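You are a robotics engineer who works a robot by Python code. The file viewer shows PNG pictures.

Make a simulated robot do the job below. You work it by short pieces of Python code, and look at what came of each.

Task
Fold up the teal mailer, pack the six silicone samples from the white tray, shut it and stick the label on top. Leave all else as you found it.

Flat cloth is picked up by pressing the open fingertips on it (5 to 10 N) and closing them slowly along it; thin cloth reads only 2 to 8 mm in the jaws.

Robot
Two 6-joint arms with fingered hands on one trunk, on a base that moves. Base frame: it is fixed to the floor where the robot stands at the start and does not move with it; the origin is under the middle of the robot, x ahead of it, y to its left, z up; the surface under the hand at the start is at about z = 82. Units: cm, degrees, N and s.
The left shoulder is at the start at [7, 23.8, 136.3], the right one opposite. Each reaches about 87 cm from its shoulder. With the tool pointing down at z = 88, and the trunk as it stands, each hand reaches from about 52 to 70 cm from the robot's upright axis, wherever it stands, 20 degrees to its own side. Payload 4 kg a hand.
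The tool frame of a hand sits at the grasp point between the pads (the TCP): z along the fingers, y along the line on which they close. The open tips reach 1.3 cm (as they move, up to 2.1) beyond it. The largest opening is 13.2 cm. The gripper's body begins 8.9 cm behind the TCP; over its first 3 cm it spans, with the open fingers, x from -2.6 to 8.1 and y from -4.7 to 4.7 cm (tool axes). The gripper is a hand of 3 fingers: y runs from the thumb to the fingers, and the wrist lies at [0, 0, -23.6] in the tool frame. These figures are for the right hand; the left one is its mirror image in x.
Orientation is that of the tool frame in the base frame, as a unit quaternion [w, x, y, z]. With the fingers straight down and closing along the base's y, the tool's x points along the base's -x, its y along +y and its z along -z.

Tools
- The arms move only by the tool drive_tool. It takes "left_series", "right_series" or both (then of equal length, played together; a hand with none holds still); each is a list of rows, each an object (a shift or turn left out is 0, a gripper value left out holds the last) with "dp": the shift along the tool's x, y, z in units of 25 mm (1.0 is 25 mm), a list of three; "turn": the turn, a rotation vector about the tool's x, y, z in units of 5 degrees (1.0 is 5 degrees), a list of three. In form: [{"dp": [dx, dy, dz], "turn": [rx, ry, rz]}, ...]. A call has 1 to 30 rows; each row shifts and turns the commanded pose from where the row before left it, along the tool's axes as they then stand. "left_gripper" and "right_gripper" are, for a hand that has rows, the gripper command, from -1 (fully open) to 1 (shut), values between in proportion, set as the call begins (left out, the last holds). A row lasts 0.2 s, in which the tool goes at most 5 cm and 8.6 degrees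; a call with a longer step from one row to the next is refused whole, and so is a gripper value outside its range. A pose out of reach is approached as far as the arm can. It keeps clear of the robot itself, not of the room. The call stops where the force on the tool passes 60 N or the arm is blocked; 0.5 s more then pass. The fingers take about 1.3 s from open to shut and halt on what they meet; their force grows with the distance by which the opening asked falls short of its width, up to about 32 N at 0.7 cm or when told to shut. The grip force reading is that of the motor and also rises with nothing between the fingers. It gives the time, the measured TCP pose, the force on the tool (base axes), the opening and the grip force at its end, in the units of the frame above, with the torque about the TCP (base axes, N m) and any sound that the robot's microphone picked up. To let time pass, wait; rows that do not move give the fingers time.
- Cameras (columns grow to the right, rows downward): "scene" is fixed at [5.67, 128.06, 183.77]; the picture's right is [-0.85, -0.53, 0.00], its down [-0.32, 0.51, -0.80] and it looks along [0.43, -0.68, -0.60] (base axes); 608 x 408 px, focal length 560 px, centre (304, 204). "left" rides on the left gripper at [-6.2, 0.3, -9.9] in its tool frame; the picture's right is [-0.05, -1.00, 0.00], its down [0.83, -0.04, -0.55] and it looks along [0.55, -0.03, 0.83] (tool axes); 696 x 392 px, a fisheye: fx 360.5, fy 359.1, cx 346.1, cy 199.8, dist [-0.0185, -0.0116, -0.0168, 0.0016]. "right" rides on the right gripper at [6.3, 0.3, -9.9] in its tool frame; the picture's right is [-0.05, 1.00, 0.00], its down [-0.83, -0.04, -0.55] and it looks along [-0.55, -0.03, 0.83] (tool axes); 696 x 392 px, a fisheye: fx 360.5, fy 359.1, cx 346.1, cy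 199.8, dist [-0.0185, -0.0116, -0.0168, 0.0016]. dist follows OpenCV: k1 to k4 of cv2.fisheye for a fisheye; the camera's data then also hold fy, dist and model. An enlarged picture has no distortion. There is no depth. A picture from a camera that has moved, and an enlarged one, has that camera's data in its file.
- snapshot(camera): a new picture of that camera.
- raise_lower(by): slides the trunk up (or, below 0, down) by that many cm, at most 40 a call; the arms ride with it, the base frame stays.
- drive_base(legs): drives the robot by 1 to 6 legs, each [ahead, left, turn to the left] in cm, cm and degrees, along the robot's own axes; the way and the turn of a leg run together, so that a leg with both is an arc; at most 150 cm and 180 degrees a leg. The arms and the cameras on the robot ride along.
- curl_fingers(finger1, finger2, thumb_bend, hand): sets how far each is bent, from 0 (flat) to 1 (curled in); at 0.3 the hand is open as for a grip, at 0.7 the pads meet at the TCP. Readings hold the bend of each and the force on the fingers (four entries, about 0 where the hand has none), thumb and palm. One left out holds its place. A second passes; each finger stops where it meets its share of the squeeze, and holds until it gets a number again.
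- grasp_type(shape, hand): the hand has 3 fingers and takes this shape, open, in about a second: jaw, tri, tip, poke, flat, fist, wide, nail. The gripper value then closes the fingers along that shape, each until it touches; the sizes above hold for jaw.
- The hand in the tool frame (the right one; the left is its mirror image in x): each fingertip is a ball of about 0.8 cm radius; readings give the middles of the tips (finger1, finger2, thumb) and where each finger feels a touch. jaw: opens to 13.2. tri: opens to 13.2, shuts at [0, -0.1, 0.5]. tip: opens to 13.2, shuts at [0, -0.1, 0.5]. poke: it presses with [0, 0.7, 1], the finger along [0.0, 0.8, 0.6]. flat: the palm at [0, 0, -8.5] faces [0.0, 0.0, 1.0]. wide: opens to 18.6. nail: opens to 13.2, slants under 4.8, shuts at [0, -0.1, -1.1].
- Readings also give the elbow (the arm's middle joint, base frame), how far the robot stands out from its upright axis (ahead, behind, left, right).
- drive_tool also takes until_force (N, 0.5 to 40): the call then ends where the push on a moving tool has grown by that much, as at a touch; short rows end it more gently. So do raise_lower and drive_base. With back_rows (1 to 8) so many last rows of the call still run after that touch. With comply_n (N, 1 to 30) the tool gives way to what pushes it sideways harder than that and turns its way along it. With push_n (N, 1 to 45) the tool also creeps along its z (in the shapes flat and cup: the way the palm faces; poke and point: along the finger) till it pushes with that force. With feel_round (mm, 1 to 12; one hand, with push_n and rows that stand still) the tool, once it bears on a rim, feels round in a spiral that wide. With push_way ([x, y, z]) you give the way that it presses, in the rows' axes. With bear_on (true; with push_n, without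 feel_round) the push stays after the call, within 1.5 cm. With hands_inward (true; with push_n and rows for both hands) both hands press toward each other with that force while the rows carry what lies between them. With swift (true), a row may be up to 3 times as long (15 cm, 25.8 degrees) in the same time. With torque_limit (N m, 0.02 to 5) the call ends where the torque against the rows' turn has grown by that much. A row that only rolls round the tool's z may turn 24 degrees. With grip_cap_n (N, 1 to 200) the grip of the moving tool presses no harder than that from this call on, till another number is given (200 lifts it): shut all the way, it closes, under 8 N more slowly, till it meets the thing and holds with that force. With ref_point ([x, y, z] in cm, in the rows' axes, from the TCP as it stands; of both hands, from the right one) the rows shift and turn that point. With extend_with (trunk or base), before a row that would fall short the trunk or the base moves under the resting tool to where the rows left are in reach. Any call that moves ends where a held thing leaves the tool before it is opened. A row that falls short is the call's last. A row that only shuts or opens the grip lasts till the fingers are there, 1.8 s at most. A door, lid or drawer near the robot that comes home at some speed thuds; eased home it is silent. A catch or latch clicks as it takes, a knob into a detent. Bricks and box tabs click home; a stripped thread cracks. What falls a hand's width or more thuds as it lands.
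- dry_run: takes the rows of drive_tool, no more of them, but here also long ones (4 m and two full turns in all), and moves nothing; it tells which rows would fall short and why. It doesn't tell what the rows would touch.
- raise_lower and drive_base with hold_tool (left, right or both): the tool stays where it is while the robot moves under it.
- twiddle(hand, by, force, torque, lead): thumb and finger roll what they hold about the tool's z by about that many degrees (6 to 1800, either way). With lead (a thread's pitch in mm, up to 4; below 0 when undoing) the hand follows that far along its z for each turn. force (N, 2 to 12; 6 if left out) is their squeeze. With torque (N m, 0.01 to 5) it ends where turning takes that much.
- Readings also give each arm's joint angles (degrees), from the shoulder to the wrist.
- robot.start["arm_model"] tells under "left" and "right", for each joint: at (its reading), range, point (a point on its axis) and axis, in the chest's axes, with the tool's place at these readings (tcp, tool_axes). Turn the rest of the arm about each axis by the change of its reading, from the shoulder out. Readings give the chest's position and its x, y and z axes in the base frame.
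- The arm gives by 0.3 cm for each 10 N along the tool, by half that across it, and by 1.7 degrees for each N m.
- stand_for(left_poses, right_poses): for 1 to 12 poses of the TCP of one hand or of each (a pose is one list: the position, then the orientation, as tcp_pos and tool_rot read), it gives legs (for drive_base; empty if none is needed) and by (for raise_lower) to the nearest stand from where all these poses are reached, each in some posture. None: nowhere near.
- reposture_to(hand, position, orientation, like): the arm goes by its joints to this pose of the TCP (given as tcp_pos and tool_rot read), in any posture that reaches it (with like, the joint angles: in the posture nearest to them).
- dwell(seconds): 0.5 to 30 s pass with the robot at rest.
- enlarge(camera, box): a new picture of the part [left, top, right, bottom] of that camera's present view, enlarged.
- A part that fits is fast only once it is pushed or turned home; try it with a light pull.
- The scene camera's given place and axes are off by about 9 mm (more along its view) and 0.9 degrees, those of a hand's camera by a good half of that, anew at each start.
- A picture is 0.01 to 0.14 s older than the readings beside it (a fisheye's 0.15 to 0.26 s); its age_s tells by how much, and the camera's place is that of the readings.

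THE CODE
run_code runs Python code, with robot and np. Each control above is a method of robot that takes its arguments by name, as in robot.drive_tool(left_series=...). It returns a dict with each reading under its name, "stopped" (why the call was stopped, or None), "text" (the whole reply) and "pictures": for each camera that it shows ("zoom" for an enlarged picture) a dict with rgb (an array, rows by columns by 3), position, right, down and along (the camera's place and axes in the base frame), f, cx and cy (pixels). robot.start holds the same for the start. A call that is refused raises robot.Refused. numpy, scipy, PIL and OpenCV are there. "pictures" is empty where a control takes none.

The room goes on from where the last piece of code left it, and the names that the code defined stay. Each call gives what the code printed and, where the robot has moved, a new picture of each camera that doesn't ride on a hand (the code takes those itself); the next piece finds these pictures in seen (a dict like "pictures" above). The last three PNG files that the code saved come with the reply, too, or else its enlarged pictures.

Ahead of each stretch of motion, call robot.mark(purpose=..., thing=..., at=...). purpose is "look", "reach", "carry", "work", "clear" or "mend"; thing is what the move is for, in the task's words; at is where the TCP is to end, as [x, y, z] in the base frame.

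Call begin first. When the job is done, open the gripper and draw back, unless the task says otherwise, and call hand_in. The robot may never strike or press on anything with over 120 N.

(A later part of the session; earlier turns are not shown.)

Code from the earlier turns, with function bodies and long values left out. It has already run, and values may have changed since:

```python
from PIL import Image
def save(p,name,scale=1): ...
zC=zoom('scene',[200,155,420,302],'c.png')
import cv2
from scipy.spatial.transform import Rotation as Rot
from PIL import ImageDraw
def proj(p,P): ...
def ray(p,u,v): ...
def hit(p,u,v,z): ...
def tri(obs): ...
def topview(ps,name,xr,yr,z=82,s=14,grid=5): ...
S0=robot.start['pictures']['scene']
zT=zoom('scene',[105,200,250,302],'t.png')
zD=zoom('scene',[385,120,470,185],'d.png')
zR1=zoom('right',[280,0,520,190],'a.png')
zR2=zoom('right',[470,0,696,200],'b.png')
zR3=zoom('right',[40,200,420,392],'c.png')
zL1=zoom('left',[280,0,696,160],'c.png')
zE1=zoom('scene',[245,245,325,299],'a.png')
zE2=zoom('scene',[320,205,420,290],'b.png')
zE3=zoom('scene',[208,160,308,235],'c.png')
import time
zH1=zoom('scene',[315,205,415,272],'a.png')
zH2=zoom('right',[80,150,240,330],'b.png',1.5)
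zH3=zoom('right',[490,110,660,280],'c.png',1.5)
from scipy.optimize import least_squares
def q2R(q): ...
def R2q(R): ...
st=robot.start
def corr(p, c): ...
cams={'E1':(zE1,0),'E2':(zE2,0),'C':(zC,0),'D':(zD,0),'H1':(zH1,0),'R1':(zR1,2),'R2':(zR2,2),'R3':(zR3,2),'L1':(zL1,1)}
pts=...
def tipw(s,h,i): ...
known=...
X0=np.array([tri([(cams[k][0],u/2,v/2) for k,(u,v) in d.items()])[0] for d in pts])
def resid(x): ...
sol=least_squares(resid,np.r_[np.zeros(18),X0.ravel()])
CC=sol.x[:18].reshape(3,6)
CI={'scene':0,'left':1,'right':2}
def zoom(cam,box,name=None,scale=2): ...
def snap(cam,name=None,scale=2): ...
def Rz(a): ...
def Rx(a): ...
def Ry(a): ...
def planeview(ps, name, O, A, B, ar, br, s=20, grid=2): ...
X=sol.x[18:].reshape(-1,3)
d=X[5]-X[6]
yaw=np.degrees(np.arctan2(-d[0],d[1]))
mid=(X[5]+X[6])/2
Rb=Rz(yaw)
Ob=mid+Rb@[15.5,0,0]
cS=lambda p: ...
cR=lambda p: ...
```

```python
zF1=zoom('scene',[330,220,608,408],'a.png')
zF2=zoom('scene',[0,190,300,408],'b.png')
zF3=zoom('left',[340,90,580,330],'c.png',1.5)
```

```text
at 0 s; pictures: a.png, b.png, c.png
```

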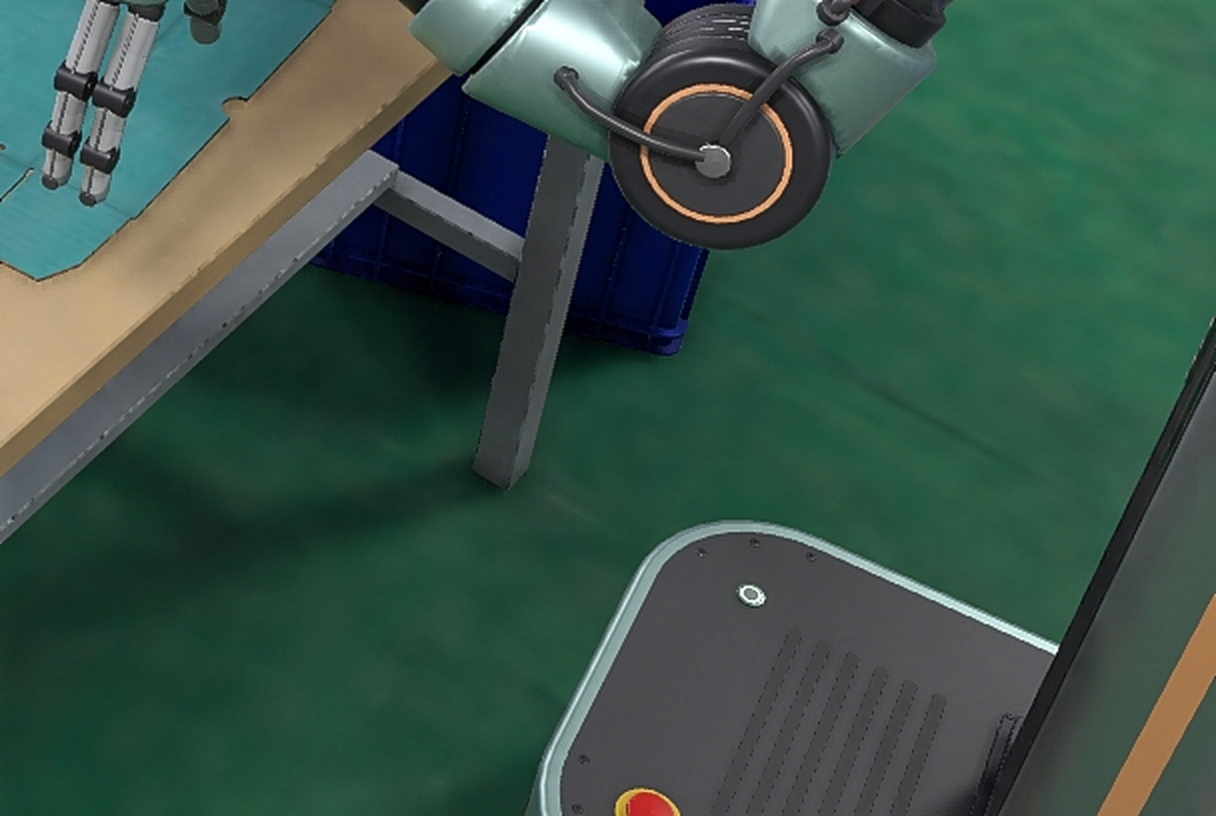

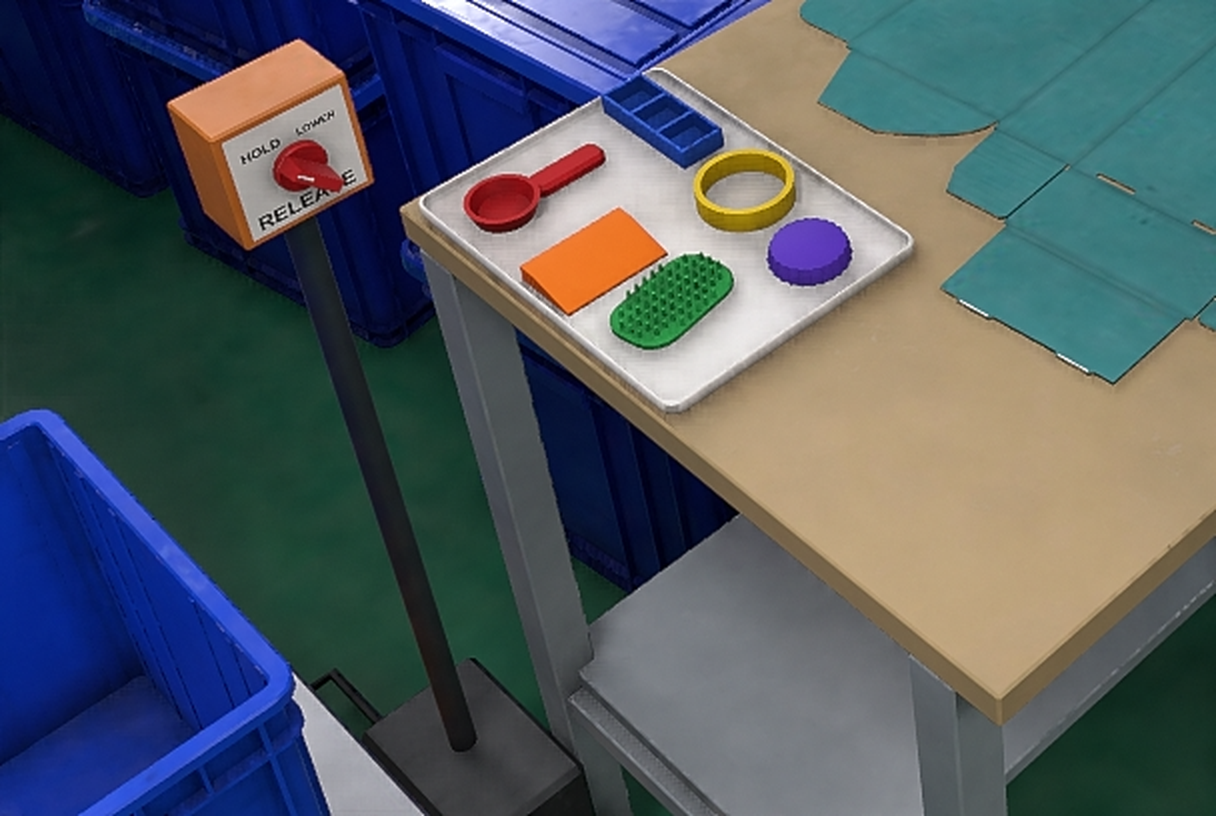

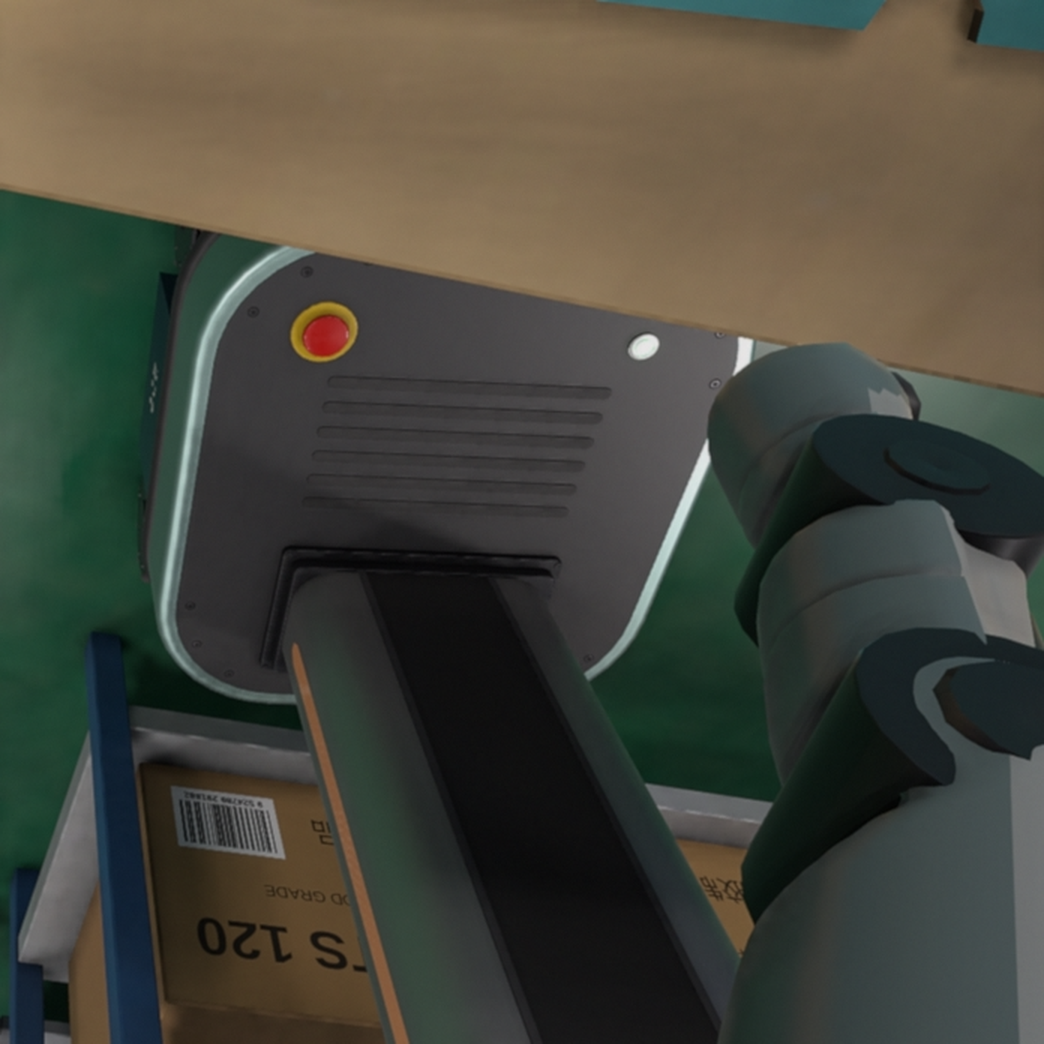

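```python
Xb,res=tri([(zF1,751/2,595/2),(zF3,644/1.5,346/1.5)]); print('white button',Xb,res)
zb=Xb[2]
for uv in [(540,780),(640,570),(690,528),(745,518),(800,532),(1055,648)]: print('base',hit(zF1,uv[0]/2,uv[1]/2,zb))
for uv in [(160,620),(200,340),(300,245),(250,703)]: print('baseL',hit(zF3,uv[0]/1.5,uv[1]/1.5,zb))
print('col',hit(zF3,285/1.5,548/1.5,zb),hit(zF3,558/1.5,558/1.5,zb))
print('leg foot',hit(zF1,508/2,489/2,0),hit(zF1,473/2,468/2,0))
print('table corners',hit(zF2,1001/2,698/2,82),hit(zF2,400/2,208/2,82), hit(cS(S0),501,170,82))
for z in (20,25,30,35): print('shelf',z,hit(zF1,397/2,168/2,z),hit(zF2,569/2,700/2,z), hit(zF2,1006/2,765/2,z))
print('post foot',hit(zF2,462/2,745/2,4), hit(zF2,472/2,657/2,4),hit(zF2,583/2,770/2,4),hit(zF2,362/2,735/2,4))
for z in (85,95,100,105): print('post box',z,hit(zF2,270/2,90/2,z))
zT=cS(zT) if 'done_zT' not in globals() else zT; done_zT=True
planeview([zT],'a.png',[0,0,82.3],[1,0,0],[0,1,0],(76,114),(34,68),s=28)

AM=robot.start['arm_model']
JI=[0,1,3,4,5,6]
def fk(h,q,full=False):
    m=AM[h]; T=np.eye(4); pts=[]
    for i in range(7):
        p=np.array(m['point'][i]); pts.append(T[:3,:3]@p+T[:3,3])
        if i==2: continue
        a=np.array(m['axis'][i]); a=a/np.linalg.norm(a)
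        th=np.radians(q[i]-m['at'][i]); K=np.array([[0,-a[2],a[1]],[a[2],0,-a[0]],[-a[1],a[0],0]])
        R=np.eye(3)+np.sin(th)*K+(1-np.cos(th))*K@K
        Ti=np.eye(4); Ti[:3,:3]=R; Ti[:3,3]=p-R@p
        if full=='J': pts[-1]=(pts[-1],T[:3,:3]@a)
        T=T@Ti
    P=T[:3,:3]@np.array(m['tcp'])+T[:3,3]; R=T[:3,:3]@np.array(m['tool_axes']).T
    return (P,R,pts) if full else (P,R)
def ik(h,P,R,q0,chest,iters=60):
    cp,cRm=chest; Pl=cRm.T@(np.asarray(P)-cp); Rl=cRm.T@R
    q=np.array(q0,float); rng=np.array(AM[h]['range'])
    for it in range(iters):
        p,r,js=fk(h,q,'J')
        e=np.r_[Pl-p,20*Rot.from_matrix(Rl@r.T).as_rotvec()]
        if np.linalg.norm(e)<0.01: break
        J=np.stack([np.r_[np.cross(js[i][1],p-js[i][0]),20*js[i][1]] for i in JI],1)
        dq=np.degrees(J.T@np.linalg.solve(J@J.T+1.0*np.eye(6),e))
        s=np.abs(dq).max()
        if s>15: dq*=15/s
        q[JI]+=dq; q=np.clip(q,rng[:,0],rng[:,1])
    marg=np.minimum(q-rng[:,0],rng[:,1]-q)[JI].min()
    return q,np.linalg.norm(e),marg
def chest_of(s): return (np.array(s['chest position']),np.array(s['chest axes']).T)
for h in ('left','right'):
    print(ik(h,st[h+'_tcp_pos'],q2R(st[h+'_tool_rot']),st[h+'_joint angles'],chest_of(st)))
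    print(fk(h,[0]*7,True))
```

```text
white button [ 14.92 -11.74  25.45] [np.float64(0.21076073114367547), np.float64(0.21076073114366622)]
base [22.62 13.02 25.45]
base [23.02 -9.47 25.45]
base [ 21.07 -15.79  25.45]
base [ 17.66 -19.29  25.45]
base [ 13.48 -20.36  25.45]
base [ -6.42 -20.16  25.45]
baseL [-12.75  20.76  25.45]
baseL [13.9  20.88 25.45]
baseL [21.61 14.92 25.45]
baseL [-21.96  11.67  25.45]
col [-4.62 11.49 25.45] [ -4.5  -10.94  25.45]
leg foot [ 39.58 -33.7    0.  ] [ 43.38 -34.26   0.  ]
table corners [51.57 70.33 82.  ] [112.25  60.78  82.  ] [ 34.99 -35.51  82.  ]
shelf 20 [ 60.31 -48.    20.  ] [111.96  57.54  20.  ] [74.84 40.99 20.  ]
shelf 25 [ 58.66 -42.64  25.  ] [108.72  59.67  25.  ] [72.74 43.63 25.  ]
shelf 30 [ 57.   -37.28  30.  ] [105.49  61.8   30.  ] [70.64 46.26 30.  ]
shelf 35 [ 55.34 -31.92  35.  ] [102.25  63.93  35.  ] [68.54 48.9  35.  ]
post foot [127.27  60.23   4.  ] [134.28  52.5    4.  ] [115.4   55.69   4.  ] [136.3   64.87   4.  ]
post box 85 [127.54  59.08  85.  ]
post box 95 [115.19  66.    95.  ]
post box 100 [109.02  69.46 100.  ]
post box 105 [102.85  72.92 105.  ]
(array([  18.31,   22.08,    0.  ,   96.07,   23.1 , -113.91,   92.54]), np.float64(0.0042016812138389445), np.float64(1.0902989188132892))
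(array([  6.86,  23.71, -87.15]), array([[ 0.,  1.,  0.],
       [ 1., -0.,  0.],
       [ 0.,  0., -1.]]), [array([ 6.59, 16.65,  0.08]), array([ 6.59, 23.63,  0.09]), array([ 6.62, 23.64, -9.53]), array([  9.68,  23.66, -31.96]), array([  6.72,  23.67, -42.07]), array([  6.78,  23.69, -63.52]), array([  6.8 ,  23.69, -69.02])])
(array([  49.09,  -20.41,    0.  ,   55.82,  -13.88, -106.3 ,  -78.14]), np.float64(0.0003980883508307707), np.float64(2.5873631468699188))
(array([  6.84, -23.82, -87.19]), array([[-0.,  1.,  0.],
       [ 1.,  0.,  0.],
       [ 0.,  0., -1.]]), [array([  6.59, -16.93,   0.05]), array([  6.59, -23.91,   0.04]), array([  6.62, -23.9 ,  -9.58]), array([  9.68, -23.88, -32.  ]), array([  6.71, -23.87, -42.11]), array([  6.77, -23.85, -63.56]), array([  6.78, -23.84, -69.06])])
at 0 s; pictures: a.png
```

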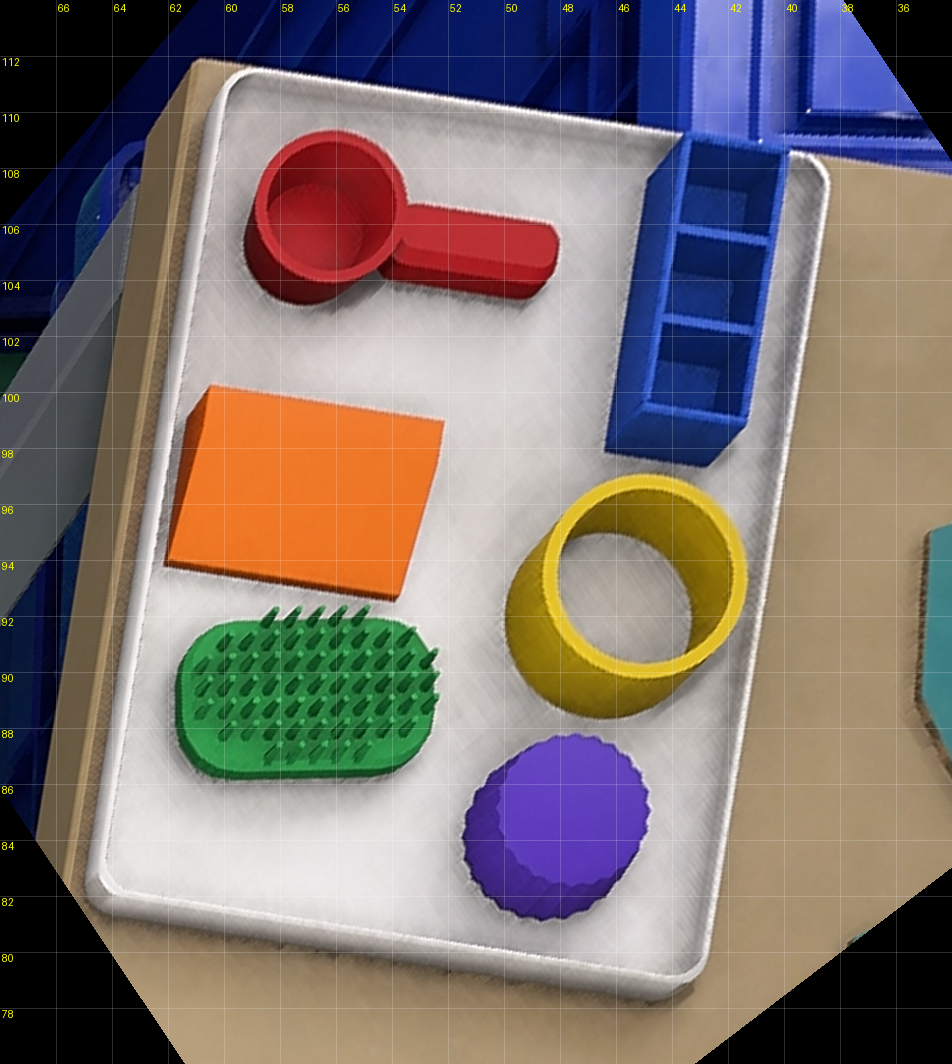

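```python
def intool(p,u,v,s,h,xp):
    P=np.array(s[h+'_tcp_pos']);R=q2R(s[h+'_tool_rot'])
    o=R.T@(p['position']-P); d=R.T@ray(p,u,v); return o+d*(xp-o[0])/d[0]
for uv in [(517,463),(476,628),(600,215)]: print('scene',intool(cS(zH1),uv[0]/2,uv[1]/2,st,'left',2.2))
for uv in [(535,598),(385,367)]: print('own f',intool(cR(zH3),uv[0]/1.5,uv[1]/1.5,st,'right',2.25))
for uv in [(462,597),(540,298)]: print('own t',intool(cR(zH2),uv[0]/1.5,uv[1]/1.5,st,'right',1.15))
for uv in [(380,722),(402,722),(425,735),(412,760),(395,755)]: print('nail',intool(cS(zH1),uv[0]/2,uv[1]/2,st,'left',1.17))
def unit(v): v=np.asarray(v,float); return v/np.linalg.norm(v)
def ori(z,y):
    z=unit(z); y=np.asarray(y,float); y=unit(y-z*(y@z)); return np.stack([np.cross(y,z),y,z],1)
def B(u,v,w): return Ob+Rb@np.array([u,v,w],float)
def Bo(z,y): return Rb@ori(z,y)
def chestat(D,zs,dv=0,dyaw=0):
    p=B(-D,dv,0); p[2]=zs; return (p,Rb@Rz(dyaw))
def bestik(h,P,R,chest):
    best=None
    for q6 in (-90,0,90):
        q,e,m=ik(h,P,R,[25,5,0,80,0,-80,q6],chest,40)
        if best is None or (round(e,1),-m)<(round(best[1],1),-best[2]): best=(q,e,m)
        if e<0.05: break
    return best
sd=lambda a:np.sin(np.radians(a)); cd=lambda a:np.cos(np.radians(a))
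tests={'Lflap':('left',B(24,17,1),Bo([0,-sd(15),-cd(15)],[0,-1,0])),
'Lflap2':('left',B(21,16,1),Bo([.45*sd(20),-.89*sd(20),-cd(20)],[.45,-.89,0])),
'Llid120':('left',B(0,14,14),Bo([.2,-.9,-.4],[-1,0,0])),
'Lfront':('left',B(-14,9,1),Bo([sd(15),0,-cd(15)],[1,0,0])),
'Lside':('left',B(0,27,1),Bo([0,-sd(15),-cd(15)],[0,-1,0])),
'Lroll':('left',B(0,12,3),Bo([0.2,0,-1],[0,-1,0])),
'Rhold':('right',B(-1,-5,1),Bo([.55,.5,-.67],[0,1,0])),
'Rhold2':('right',B(2,-7,1),Bo([.15,.45,-.88],[0,1,0]))}
for D in (44,48,52,56):
  for zs in (124,130,136,142):
    out=[]
    for k,(h,P,R) in tests.items():
        q,e,m=bestik(h,P,R,chestat(D,zs)); out.append(f'{k}:{m:.0f}' if e<0.1 else f'{k}:X{e:.1f}')
    print(D,zs,' '.join(out))
```

```text
scene [ 2.2   6.5  -5.64]
scene [ 2.2   7.62 -2.42]
scene [ 2.2   3.96 -9.75]
own f [ 2.25  5.62 -5.02]
own f [ 2.25  6.57 -2.12]
own t [ 1.15 -5.68 -4.79]
own t [ 1.15 -6.82 -1.93]
nail [ 1.17  9.18 -0.75]
nail [ 1.17  8.28 -0.03]
nail [1.17 7.28 1.09]
nail [1.17 7.75 1.37]
nail [1.17 8.47 0.66]
44 124 Lflap:X0.1 Lflap2:22 Llid120:17 Lfront:X14.4 Lside:3 Lroll:X10.0 Rhold:X1.1 Rhold2:8
44 130 Lflap:X1.8 Lflap2:23 Llid120:7 Lfront:X54.7 Lside:11 Lroll:X5.6 Rhold:4 Rhold2:10
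44 136 Lflap:X3.7 Lflap2:23 Llid120:X1.2 Lfront:X17.5 Lside:20 Lroll:X1.2 Rhold:9 Rhold2:12
44 142 Lflap:X6.1 Lflap2:X1.9 Llid120:X0.7 Lfront:X9.2 Lside:29 Lroll:3 Rhold:12 Rhold2:14
48 124 Lflap:X3.1 Lflap2:23 Llid120:16 Lfront:X38.0 Lside:3 Lroll:X4.8 Rhold:2 Rhold2:11
48 130 Lflap:X4.1 Lflap2:14 Llid120:6 Lfront:X40.5 Lside:11 Lroll:X1.5 Rhold:7 Rhold2:12
48 136 Lflap:X6.7 Lflap2:X2.0 Llid120:X1.5 Lfront:X14.3 Lside:20 Lroll:2 Rhold:10 Rhold2:14
48 142 Lflap:X9.0 Lflap2:X4.2 Llid120:X0.3 Lfront:X7.2 Lside:30 Lroll:5 Rhold:13 Rhold2:15
52 124 Lflap:X6.2 Lflap2:X1.4 Llid120:13 Lfront:X45.2 Lside:4 Lroll:X0.4 Rhold:5 Rhold2:13
52 130 Lflap:X7.4 Lflap2:X3.0 Llid120:4 Lfront:X19.8 Lside:13 Lroll:2 Rhold:9 Rhold2:14
52 136 Lflap:X9.6 Lflap2:X5.1 Llid120:X2.2 Lfront:X11.0 Lside:22 Lroll:5 Rhold:11 Rhold2:15
52 142 Lflap:X11.1 Lflap2:X7.7 Llid120:1 Lfront:X4.9 Lside:33 Lroll:7 Rhold:14 Rhold2:16
56 124 Lflap:X9.3 Lflap2:X4.4 Llid120:10 Lfront:X23.7 Lside:7 Lroll:3 Rhold:8 Rhold2:14
56 130 Lflap:X10.7 Lflap2:X6.1 Llid120:1 Lfront:X13.7 Lside:16 Lroll:5 Rhold:11 Rhold2:15
56 136 Lflap:X12.5 Lflap2:X7.6 Llid120:X2.3 Lfront:X7.6 Lside:26 Lroll:7 Rhold:13 Rhold2:16
56 142 Lflap:X14.1 Lflap2:X10.4 Llid120:5 Lfront:X2.2 Lside:32 Lroll:9 Rhold:14 Rhold2:17
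at 0 s; pictures: none, as the robot has not moved
```

```python
tests={'Lflap':('left',B(22,16,2.5),Bo([.35*sd(50),-.94*sd(50),-cd(50)],[.35,-.94,0.01])),
'Lflap3':('left',B(22,11,4),Bo([.3,-.85,-.45],[0,0,1])),
'Llid120':('left',B(-1,11,12),Bo([.2,-.9,-.4],[-1,0,0])),
'Lfront':('left',B(-14,8,1),Bo([sd(15),0,-cd(15)],[1,0,0])),
'Lside':('left',B(0,27,1),Bo([0,-sd(15),-cd(15)],[0,-1,0])),
'Lear':('left',B(10,19,4),Bo([0,-.6,-.8],[-1,0,0])),
'Lroll':('left',B(0,12,3),Bo([0.2,0,-1],[0,-1,0])),
'Rhold':('right',B(-2.5,-9,2),Bo([.1,.78,-.62],[1,0,0])),
'Rhold2':('right',B(3,-8,2),Bo([.1,.7,-.7],[1,0,0]))}
import itertools
res=[]
t0=time.time()
for D,dv,dy,zs in itertools.product((42,46,50,54),(-16,-12,-8,-4),(-10,0,10),(124,130,136,142)):
    ms={}
    for k,(h,P,R) in tests.items():
        q,e,m=bestik(h,P,R,chestat(D,zs,dv,dy)); ms[k]=round(m) if e<0.1 else -round(e,1)-1
        if ms[k]<-4: break
    else: res.append((min(ms.values()),D,dv,dy,zs,ms))
res.sort(key=lambda r:-r[0])
for r in res[:12]: print(r)
print(time.time()-t0)
```

```text
(np.float64(-2.3), 42, -16, 10, 124, {'Lflap': np.float64(-2.3), 'Lflap3': np.float64(-2.2), 'Llid120': 2, 'Lfront': np.float64(-1.7), 'Lside': 5, 'Lear': 2, 'Lroll': 2, 'Rhold': 5, 'Rhold2': 4})
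(np.float64(-2.3), 42, -8, -10, 130, {'Lflap': 40, 'Lflap3': 41, 'Llid120': 11, 'Lfront': np.float64(-1.7), 'Lside': 40, 'Lear': np.float64(-2.3), 'Lroll': 13, 'Rhold': 2, 'Rhold2': np.float64(-1.7)})
(np.float64(-2.3), 42, -8, -10, 136, {'Lflap': 33, 'Lflap3': 26, 'Llid120': 5, 'Lfront': 7, 'Lside': 40, 'Lear': np.float64(-2.3), 'Lroll': 24, 'Rhold': 6, 'Rhold2': 3})
(np.float64(-2.7), 46, -12, 0, 124, {'Lflap': 9, 'Lflap3': 9, 'Llid120': 2, 'Lfront': 0, 'Lside': 12, 'Lear': np.float64(-2.7), 'Lroll': 2, 'Rhold': 5, 'Rhold2': 3})
(np.float64(-2.7), 46, -4, -10, 136, {'Lflap': np.float64(-1.5), 'Lflap3': np.float64(-2.4), 'Llid120': np.float64(-2.7), 'Lfront': np.float64(-2.5), 'Lside': 32, 'Lear': np.float64(-2.3), 'Lroll': 21, 'Rhold': 12, 'Rhold2': 9})
(np.float64(-2.8), 46, -8, -10, 124, {'Lflap': 35, 'Lflap3': 38, 'Llid120': np.float64(-1.3), 'Lfront': np.float64(-2.6), 'Lside': 35, 'Lear': 0, 'Lroll': 1, 'Rhold': 1, 'Rhold2': np.float64(-2.8)})
(np.float64(-2.8), 50, -8, -10, 124, {'Lflap': 26, 'Lflap3': 25, 'Llid120': np.float64(-2.5), 'Lfront': 4, 'Lside': 23, 'Lear': np.float64(-2.8), 'Lroll': 2, 'Rhold': 3, 'Rhold2': 1})
(np.float64(-3.2), 42, -4, -10, 142, {'Lflap': np.float64(-2.2), 'Lflap3': np.float64(-3.2), 'Llid120': 6, 'Lfront': 1, 'Lside': 39, 'Lear': 2, 'Lroll': 20, 'Rhold': 14, 'Rhold2': 10})
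(np.float64(-3.3), 46, -8, -10, 136, {'Lflap': np.float64(-2.7), 'Lflap3': np.float64(-3.3), 'Llid120': 1, 'Lfront': 11, 'Lside': 35, 'Lear': 1, 'Lroll': 23, 'Rhold': 7, 'Rhold2': 4})
(np.float64(-3.4), 42, -12, -10, 136, {'Lflap': 16, 'Lflap3': np.float64(-1.3), 'Llid120': 13, 'Lfront': 14, 'Lside': 44, 'Lear': 1, 'Lroll': 27, 'Rhold': 0, 'Rhold2': np.float64(-3.4)})
(np.float64(-3.4), 42, -12, 0, 136, {'Lflap': np.float64(-3.3), 'Lflap3': np.float64(-3.4), 'Llid120': np.float64(-1.2), 'Lfront': 10, 'Lside': 27, 'Lear': 7, 'Lroll': 23, 'Rhold': 9, 'Rhold2': 6})
(np.float64(-3.6), 46, -12, 0, 130, {'Lflap': np.float64(-3.2), 'Lflap3': np.float64(-3.6), 'Llid120': np.float64(-3.0), 'Lfront': 7, 'Lside': 18, 'Lear': 3, 'Lroll': 13, 'Rhold': 8, 'Rhold2': 6})
27.05748677253723
at 0 s; pictures: none, as the robot has not moved
```

```python
zH4=zoom('scene',[320,135,420,275],'a.png',2.2)
zH5=zoom('scene',[365,35,445,145],'b.png',2.2)
def overlay(p,name,polys=(),pts=(),scale=2,circles=()):
    im=Image.fromarray(p['rgb']).resize((int(p['rgb'].shape[1]*scale),int(p['rgb'].shape[0]*scale)),Image.LANCZOS); d=ImageDraw.Draw(im,'RGBA')
    for poly,col in polys:
        poly=np.asarray(poly,float)
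        for a,b in zip(poly[:-1],poly[1:]):
            seg=proj(p,a+(b-a)*np.linspace(0,1,9)[:,None])*scale
            if (seg[:,0]>-5e3).all(): d.line([tuple(s) for s in seg],fill=col,width=1)
    for P,lab in pts:
        u,v=proj(p,P)*scale; d.ellipse([u-2,v-2,u+2,v+2],fill=(255,0,0,255)); d.text((u+4,v-4),str(lab),fill=(255,255,0,255))
    for P,r in circles:
        u,v=proj(p,P)*scale; rr=r*p['f']*scale/np.linalg.norm(P-p['position']); d.ellipse([u-rr,v-rr,u+rr,v+rr],outline=(255,0,255,200))
    im.save(name)
def finger_pts(tip,sg,slant=0):
    # sg=+1 fingers, -1 thumb; returns base,PIP,DIP,tip in the tool frame
    tip=np.array(tip,float); base=np.array([tip[0],3.55*sg,-9.6])
    dip=tip-2.7*np.array([0,-sg*sd(slant),cd(slant)])
    d=dip-base; L=np.linalg.norm(d); l1,l2=5.0,3.2; L=min(L,l1+l2-1e-3)
    a=(l1*l1-l2*l2+L*L)/(2*L); hh=np.sqrt(max(l1*l1-a*a,0)); e=unit(d); n=np.array([0,e[2],-e[1]])*sg
    return [base,base+a*e+hh*n,dip,tip]
def hand_spheres(h,tips,slant=0):
    m=1 if h=='right' else -1; S=[]
    for t,sg in zip(tips,(1,1,-1)):
        b,p,d,t=finger_pts(t,sg,slant)
        for A,Bp,r0,r1,n in ((b,p,1.15,1.15,4),(p,d,1.15,1.05,3),(d,t,1.05,0.8,3)):
            for s in np.linspace(0,1,n+1)[1:]: S.append([*(A+(Bp-A)*s),r0+(r1-r0)*s])
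    for y in (-2,0,2):
        for z in (-11.5,-13.5): S.append([0,y,z,2.8])
    S+= [[0,0,-16,3.5],[0,0,-19,3.6],[0,0,-23.6,5.5]]
    S+= [[m*7,0.3,-10.8,1.7],[m*7.7,0.3,-12.3,1.7],[m*5.3,0.3,-13.2,1.1],[m*3.5,0.3,-14.2,1.1],[-m*4,0,-13,1.6],[-m*4,0,-15,1.6]]
    return np.array(S)
def sph_world(h,s,slant=0):
    S=hand_spheres(h,s[h+'_fingertips'],slant); R=q2R(s[h+'_tool_rot'])
    return [(np.array(s[h+'_tcp_pos'])+R@x[:3],x[3]) for x in S]
overlay(zH4,'a.png',circles=sph_world('left',st,-5),scale=2.2)
overlay(zH5,'b.png',circles=sph_world('right',st,-5),scale=2.2)
```

```text
at 0 s; pictures: a.png, b.png
```

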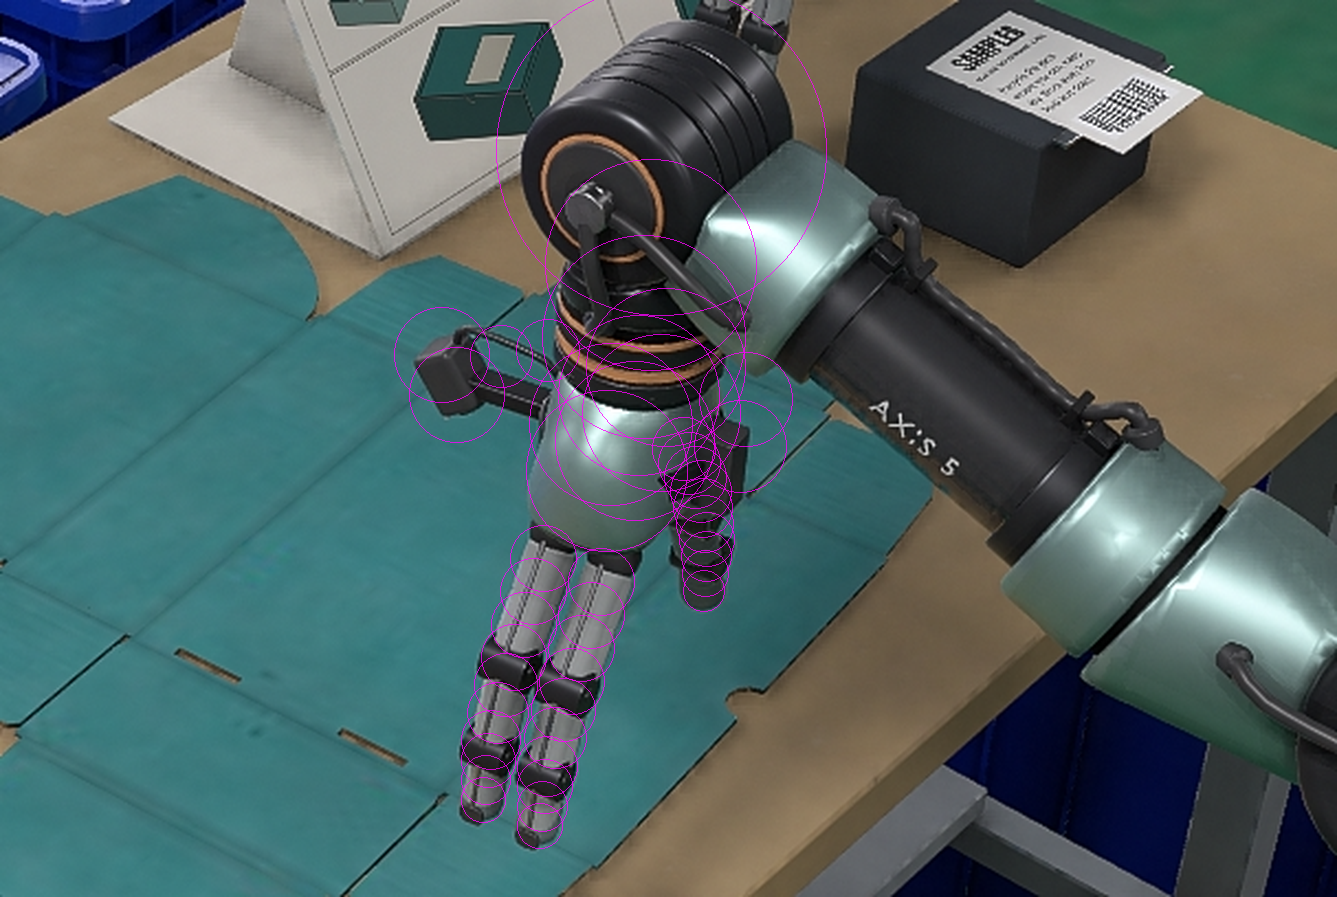

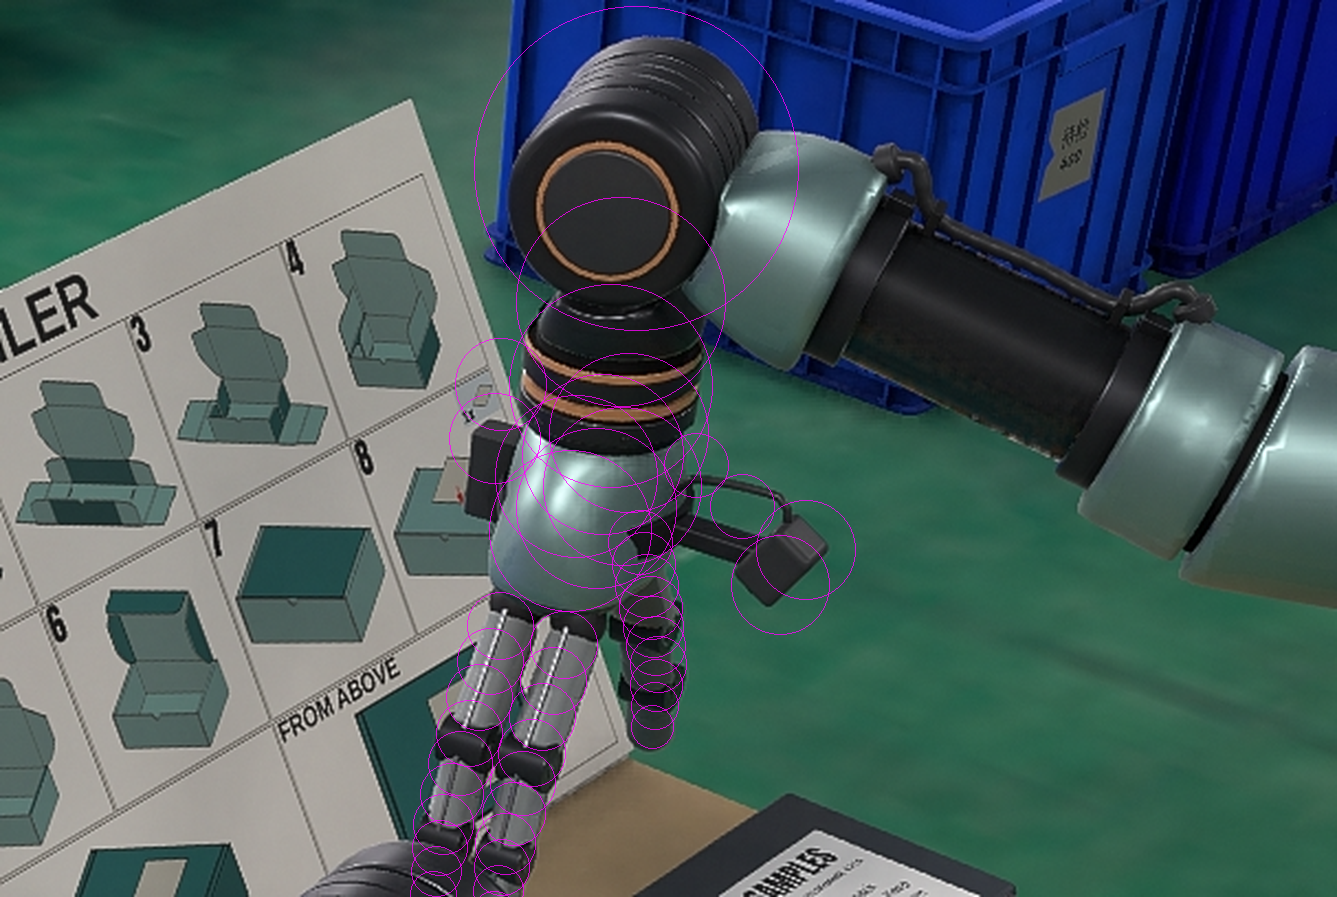

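```python
from scipy.spatial.transform import Slerp
from scipy.interpolate import PchipInterpolator
def mir(poly): return [(u,-v) for u,v in poly]
ear_f=[(-8.35,12.25),(-8.35,19.6),(-8.7,19.95),(-13.8,19.95),(-15.0,17.45),(-15.3,12.25)]
ear_b=[(-u,v) for u,v in ear_f]
outer=[(-8.2,12.45),(-8.2,20.05),(8.2,20.05),(8.2,12.45)]
strip=[(-7.85,20.05),(-7.85,20.6),(7.85,20.6),(7.85,20.05)]
inner=[(-7.85,20.6),(-7.5,28),(-5.8,28),(-5.6,28.3),(-2.9,28.3),(-2.7,28),(2.7,28),(2.9,28.3),(5.6,28.3),(5.8,28),(7.5,28),(7.85,20.6)]
flap=[(15.85,11.4),(16.1,12.7),(16.9,14.2),(18.4,15.7),(20.2,16.9),(22.4,18.1),(28.5,18.1),(30.75,11.4)]
PAN={'base':(None,None,None,[(-8.1,-12.45),(-8.1,12.45),(8.1,12.45),(8.1,-12.45)]),
'F':('base',(-8.1,0),(0,1),[(-8.1,-12.25),(-15.5,-12.25),(-15.5,-1.1),(-14.5,0),(-15.5,1.1),(-15.5,12.25),(-8.1,12.25)]),
'K':('base',(8.1,0),(0,-1),[(8.1,-12.25),(15.65,-12.25),(15.65,12.25),(8.1,12.25)]),
'lid':('K',(15.65,0),(0,-1),[(15.65,-11.4),(31.5,-11.4),(31.5,11.4),(15.65,11.4)]),
'tuck':('lid',(31.5,0),(0,-1),[(31.5,-11),(36.5,-11),(37.8,-10.4),(38.3,-9.2),(38.3,9.2),(37.8,10.4),(36.5,11),(31.5,11)])}
for s_,f_,sg in (('L',lambda p:p,1),('R',mir,-1)):
    PAN['fl'+s_]=('lid',(0,11.4*sg),(sg,0),f_(flap))
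    PAN['eF'+s_]=('F',(0,12.25*sg),(sg,0),f_(ear_f)); PAN['eK'+s_]=('K',(0,12.25*sg),(sg,0),f_(ear_b))
    PAN['o'+s_]=('base',(0,12.45*sg),(sg,0),f_(outer)); PAN['s'+s_]=('o'+s_,(0,20.05*sg),(sg,0),f_(strip)); PAN['i'+s_]=('s'+s_,(0,20.6*sg),(sg,0),f_(inner))
def panT(ang):
    T={}
    for k,(par,hp,hd,poly) in PAN.items():
        if par is None: T[k]=(Rb,Ob+np.array([0,0,0.1])); continue
        R=Rot.from_rotvec(np.radians(ang.get(k,0))*np.array([*hd,0.])).as_matrix(); p=np.array([*hp,0.])
        Rp,tp=T[par]; T[k]=(Rp@R,tp+Rp@(p-R@p))
    return T
def panpt(ang,k,u,v,n=0):
    R,t=panT(ang)[k]; return t+R@np.array([u,v,n],float)
def panpolys(ang,col=(255,255,0,220),only=None):
    T=panT(ang); return [([T[k][1]+T[k][0]@np.array([u,v,0.]) for u,v in PAN[k][3]+PAN[k][3][:1]],col) for k in PAN if only is None or k in only]
from matplotlib.path import Path as MPath
def pandist(ang,C):
    T=panT(ang); out={}
    for k in PAN:
        R,t=T[k]; L=(C-t)@R; poly=np.array(PAN[k][3],float); a=poly; b=np.roll(poly,-1,0); e=b-a
        s=np.clip(((L[:,None,:2]-a)*e).sum(-1)/(e*e).sum(-1),0,1)
        d2=np.linalg.norm(L[:,None,:2]-(a+s[...,None]*e),axis=-1).min(1)
        d2[MPath(poly).contains_points(L[:,:2])]=0
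        out[k]=np.hypot(d2,L[:,2])-0.1
    return out
SN=[f'{f}{n}' for f in ('f1','f2','th') for n in ('p','p','p','PIP','m','m','DIP','d','d','tip')]+['palm']*6+['neck','neck','wrist','cam','cam','brk','brk','box','box']
def jawtips(h,w):
    m=1 if h=='right' else -1; y=w/2+0.8
    return [[1.2*m,y,.5],[-1.2*m,y,.5],[0,-y-.08,.4]]
def clear(h,P,R,ang,tips,slant=0,lim=0.8,skip=()):
    S=hand_spheres(h,tips,slant); C=np.asarray(P)+S[:,:3]@R.T; out={}
    dd=pandist(ang,C); dd['table']=C[:,2]-82.0
    for k,d in dd.items():
        if k in skip: continue
        d=d-S[:,3]; i=d.argmin()
        if d[i]<lim: out[k]=(SN[i],round(float(d[i]),2))
    return out
def toB(P): return Rb.T@(np.asarray(P)-Ob)
tests={'Lflap':('left',B(22,16,2.5),Bo([.2*sd(50),-.98*sd(50),-cd(50)],[-.2,.98,0.0])),
'Lflap3':('left',B(22,11,4),Bo([.2,-.85,-.45],[0,0,-1])),
'Llid120':('left',B(-1,11,12),Bo([.3,-.9,-.3],[1,0,0])),
'Lfront':('left',B(-14,9,1),Bo([sd(15),0,-cd(15)],[1,0,0])),
'Lside':('left',B(0,27,1),Bo([0,-sd(15),-cd(15)],[0,-1,0])),
'Lear':('left',B(10,19,4),Bo([0,-.6,-.8],[0,-1,0])),
'Lroll':('left',B(0,12,3),Bo([0.2,0,-1],[0,-1,0])),
'Rhold':('right',B(-2.5,-9,2),Bo([.1,.78,-.62],[1,0,0])),
'Rhold2':('right',B(3,-8,2),Bo([.1,.7,-.7],[1,0,0]))}
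res=[]
for D,dv,dy,zs in itertools.product((42,45,48,51),(-14,-11,-8),(-10,-6,-2),(127,131,136)):
    ms={}
    for k,(h,P,R) in tests.items():
        q,e,m=bestik(h,P,R,chestat(D,zs,dv,dy)); ms[k]=round(min(m,(q[3]-20))) if e<0.1 else -round(float(e),1)-1
        if ms[k]<-1: break
    else: res.append((min(ms.values()),D,dv,dy,zs,ms))
res.sort(key=lambda r:-r[0])
for r in res[:12]: print(r)
overlay(cS(zC),'a.png',polys=panpolys({}))
```

```text
Traceback (most recent call last):
  File "code15", line 31, in <module>
    from matplotlib.path import Path as MPath
ModuleNotFoundError: No module named 'matplotlib'
at 0 s; pictures: none, as the robot has not moved
```

```python
def inpoly(poly,Q):
    a=poly; b=np.roll(poly,-1,0); x=Q[:,None,0]; y=Q[:,None,1]
    c=((a[:,1]>y)!=(b[:,1]>y))&(x<(b[:,0]-a[:,0])*(y-a[:,1])/(b[:,1]-a[:,1]+1e-12)+a[:,0])
    return c.sum(1)%2==1
def pandist(ang,C):
    T=panT(ang); out={}
    for k in PAN:
        R,t=T[k]; L=(C-t)@R; poly=np.array(PAN[k][3],float); a=poly; b=np.roll(poly,-1,0); e=b-a
        s=np.clip(((L[:,None,:2]-a)*e).sum(-1)/(e*e).sum(-1),0,1)
        d2=np.linalg.norm(L[:,None,:2]-(a+s[...,None]*e),axis=-1).min(1)
        d2[inpoly(poly,L[:,:2])]=0
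        out[k]=np.hypot(d2,L[:,2])-0.1
    return out
SN=[f'{f}{n}' for f in ('f1','f2','th') for n in ('p','p','p','PIP','m','m','DIP','d','d','tip')]+['palm']*6+['neck','neck','wrist','cam','cam','brk','brk','box','box']
def jawtips(h,w):
    m=1 if h=='right' else -1; y=w/2+0.8
    return [[1.2*m,y,.5],[-1.2*m,y,.5],[0,-y-.08,.4]]
def clear(h,P,R,ang,tips,slant=0,lim=0.8,skip=()):
    S=hand_spheres(h,tips,slant); C=np.asarray(P)+S[:,:3]@R.T; out={}
    dd=pandist(ang,C); dd['table']=C[:,2]-82.0
    for k,d in dd.items():
        if k in skip: continue
        d=d-S[:,3]; i=d.argmin()
        if d[i]<lim: out[k]=(SN[i],round(float(d[i]),2))
    return out
def toB(P): return Rb.T@(np.asarray(P)-Ob)
tests={'Lflap':('left',B(22,16,2.5),Bo([.2*sd(50),-.98*sd(50),-cd(50)],[-.2,.98,0.0])),
'Lflap3':('left',B(22,11,4),Bo([.2,-.85,-.45],[0,0,-1])),
'Llid120':('left',B(-1,11,12),Bo([.3,-.9,-.3],[1,0,0])),
'Lfront':('left',B(-14,9,1),Bo([sd(15),0,-cd(15)],[1,0,0])),
'Lside':('left',B(0,27,1),Bo([0,-sd(15),-cd(15)],[0,-1,0])),
'Lear':('left',B(10,19,4),Bo([0,-.6,-.8],[0,-1,0])),
'Lroll':('left',B(0,12,3),Bo([0.2,0,-1],[0,-1,0])),
'Rhold':('right',B(-2.5,-9,2),Bo([.1,.78,-.62],[1,0,0])),
'Rhold2':('right',B(3,-8,2),Bo([.1,.7,-.7],[1,0,0]))}
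res=[]
for D,dv,dy,zs in itertools.product((42,45,48,51),(-14,-11,-8),(-10,-6,-2),(127,131,136)):
    ms={}
    for k,(h,P,R) in tests.items():
        q,e,m=bestik(h,P,R,chestat(D,zs,dv,dy)); ms[k]=round(min(m,(q[3]-20))) if e<0.1 else -round(float(e),1)-1
        if ms[k]<-1: break
    else: res.append((min(ms.values()),D,dv,dy,zs,ms))
res.sort(key=lambda r:-r[0])
for r in res[:12]: print(r)
overlay(cS(zC),'a.png',polys=panpolys({}))
```

```text
(1, 42, -11, -2, 127, {'Lflap': 6, 'Lflap3': 11, 'Llid120': 35, 'Lfront': 1, 'Lside': 23, 'Lear': 15, 'Lroll': 6, 'Rhold': 3, 'Rhold2': 1})
(0, 42, -8, -10, 131, {'Lflap': 18, 'Lflap3': 19, 'Llid120': 18, 'Lfront': 6, 'Lside': 42, 'Lear': 27, 'Lroll': 15, 'Rhold': 3, 'Rhold2': 0})
at 0 s; pictures: a.png
```

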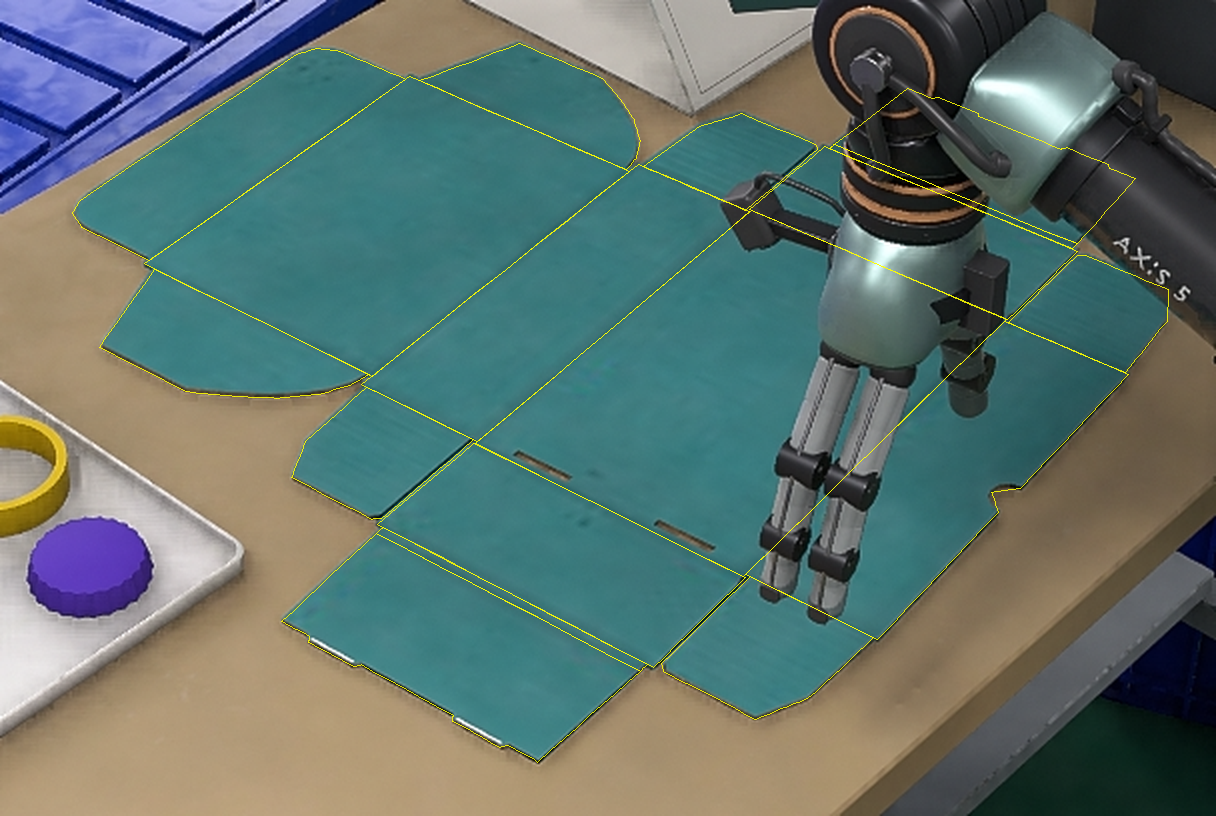

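```python
tests['Rhold']=('right',B(-2.5,-10,2),Bo([.15,.78,-.6],[1,0,0]))
tests['Rhold2']=('right',B(3,-10,2),Bo([.15,.76,-.63],[1,0,0]))
tests['Lfront']=('left',B(-14,10,1),Bo([sd(12),0,-cd(12)],[1,0,0]))
tests['Lfront2']=('left',B(-2,10,6),Bo([sd(30),0,-cd(30)],[1,0,0]))
res=[]
for D,dv,dy,zs in itertools.product((41,43,45,47),(-11,-9,-7),(-12,-8,-4),(127,131,135)):
    ms={}
    for k,(h,P,R) in tests.items():
        q,e,m=bestik(h,P,R,chestat(D,zs,dv,dy)); ms[k]=round(min(m,(q[3]-20))) if e<0.1 else -round(float(e),1)-1
        if ms[k]<-1: break
    else: res.append((min(ms.values()),D,dv,dy,zs,ms))
res.sort(key=lambda r:-r[0])
for r in res[:10]: print(r)
_,D,dv,dy,zs,_=res[0]
for k,(h,P,R) in tests.items(): print(k,bestik(h,P,R,chestat(D,zs,dv,dy))[0])
```

```text
(7, 41, -7, -12, 135, {'Lflap': 14, 'Lflap3': 13, 'Llid120': 25, 'Lfront': 12, 'Lside': 43, 'Lear': 33, 'Lroll': 23, 'Rhold': 7, 'Rhold2': 7, 'Lfront2': 12})
(6, 41, -9, -4, 131, {'Lflap': 8, 'Lflap3': 10, 'Llid120': 38, 'Lfront': 6, 'Lside': 29, 'Lear': 20, 'Lroll': 14, 'Rhold': 9, 'Rhold2': 10, 'Lfront2': 9})
(5, 41, -9, -8, 131, {'Lflap': 18, 'Lflap3': 19, 'Llid120': 21, 'Lfront': 5, 'Lside': 40, 'Lear': 25, 'Lroll': 15, 'Rhold': 5, 'Rhold2': 5, 'Lfront2': 7})
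(5, 43, -7, -12, 131, {'Lflap': 18, 'Lflap3': 19, 'Llid120': 14, 'Lfront': 6, 'Lside': 41, 'Lear': 29, 'Lroll': 15, 'Rhold': 5, 'Rhold2': 5, 'Lfront2': 8})
(5, 43, -7, -8, 131, {'Lflap': 9, 'Lflap3': 10, 'Llid120': 36, 'Lfront': 5, 'Lside': 33, 'Lear': 23, 'Lroll': 14, 'Rhold': 9, 'Rhold2': 9, 'Lfront2': 10})
(4, 41, -9, -12, 135, {'Lflap': 7, 'Lflap3': 6, 'Llid120': 18, 'Lfront': 11, 'Lside': 41, 'Lear': 33, 'Lroll': 23, 'Rhold': 4, 'Rhold2': 4, 'Lfront2': 11})
(4, 47, -7, -12, 127, {'Lflap': 4, 'Lflap3': 8, 'Llid120': 11, 'Lfront': 4, 'Lside': 36, 'Lear': 22, 'Lroll': 7, 'Rhold': 4, 'Rhold2': 5, 'Lfront2': 7})
(3, 41, -7, -12, 131, {'Lflap': 29, 'Lflap3': 29, 'Llid120': 3, 'Lfront': 4, 'Lside': 38, 'Lear': 32, 'Lroll': 15, 'Rhold': 4, 'Rhold2': 5, 'Lfront2': 5})
(3, 45, -9, -8, 127, {'Lflap': 4, 'Lflap3': 9, 'Llid120': 21, 'Lfront': 3, 'Lside': 31, 'Lear': 19, 'Lroll': 7, 'Rhold': 4, 'Rhold2': 5, 'Lfront2': 6})
(3, 45, -7, -8, 127, {'Lflap': 11, 'Lflap3': 14, 'Llid120': 31, 'Lfront': 3, 'Lside': 28, 'Lear': 19, 'Lroll': 6, 'Rhold': 8, 'Rhold2': 8, 'Lfront2': 7})
Lflap [ 31.48  28.42   0.    33.74  76.84 -78.67  74.2 ]
Lflap3 [ 29.91  25.6    0.    32.54  89.19 -78.15  70.26]
Llid120 [-37.18  52.45   0.   103.95 138.76 -44.39 -27.9 ]
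Lfront [-44.17 -10.7    0.   132.17  -8.66 -75.74   4.99]
Lside [-23.08  54.54   0.    99.86  66.85 -68.39 -74.66]
Lear [  2.9   39.33   0.    78.24  76.69 -82.47 -90.01]
Lroll [-16.95   7.67   0.   120.32   4.5  -92.4  -74.44]
Rhold [ -3.98 -16.25   0.    88.2   36.68 -87.15 -11.38]
Rhold2 [  6.08 -16.37   0.    77.74  34.73 -84.49  -9.74]
Lfront2 [-33.71  -5.96   0.   132.02  -9.24 -68.6    8.49]
at 0 s; pictures: none, as the robot has not moved
```

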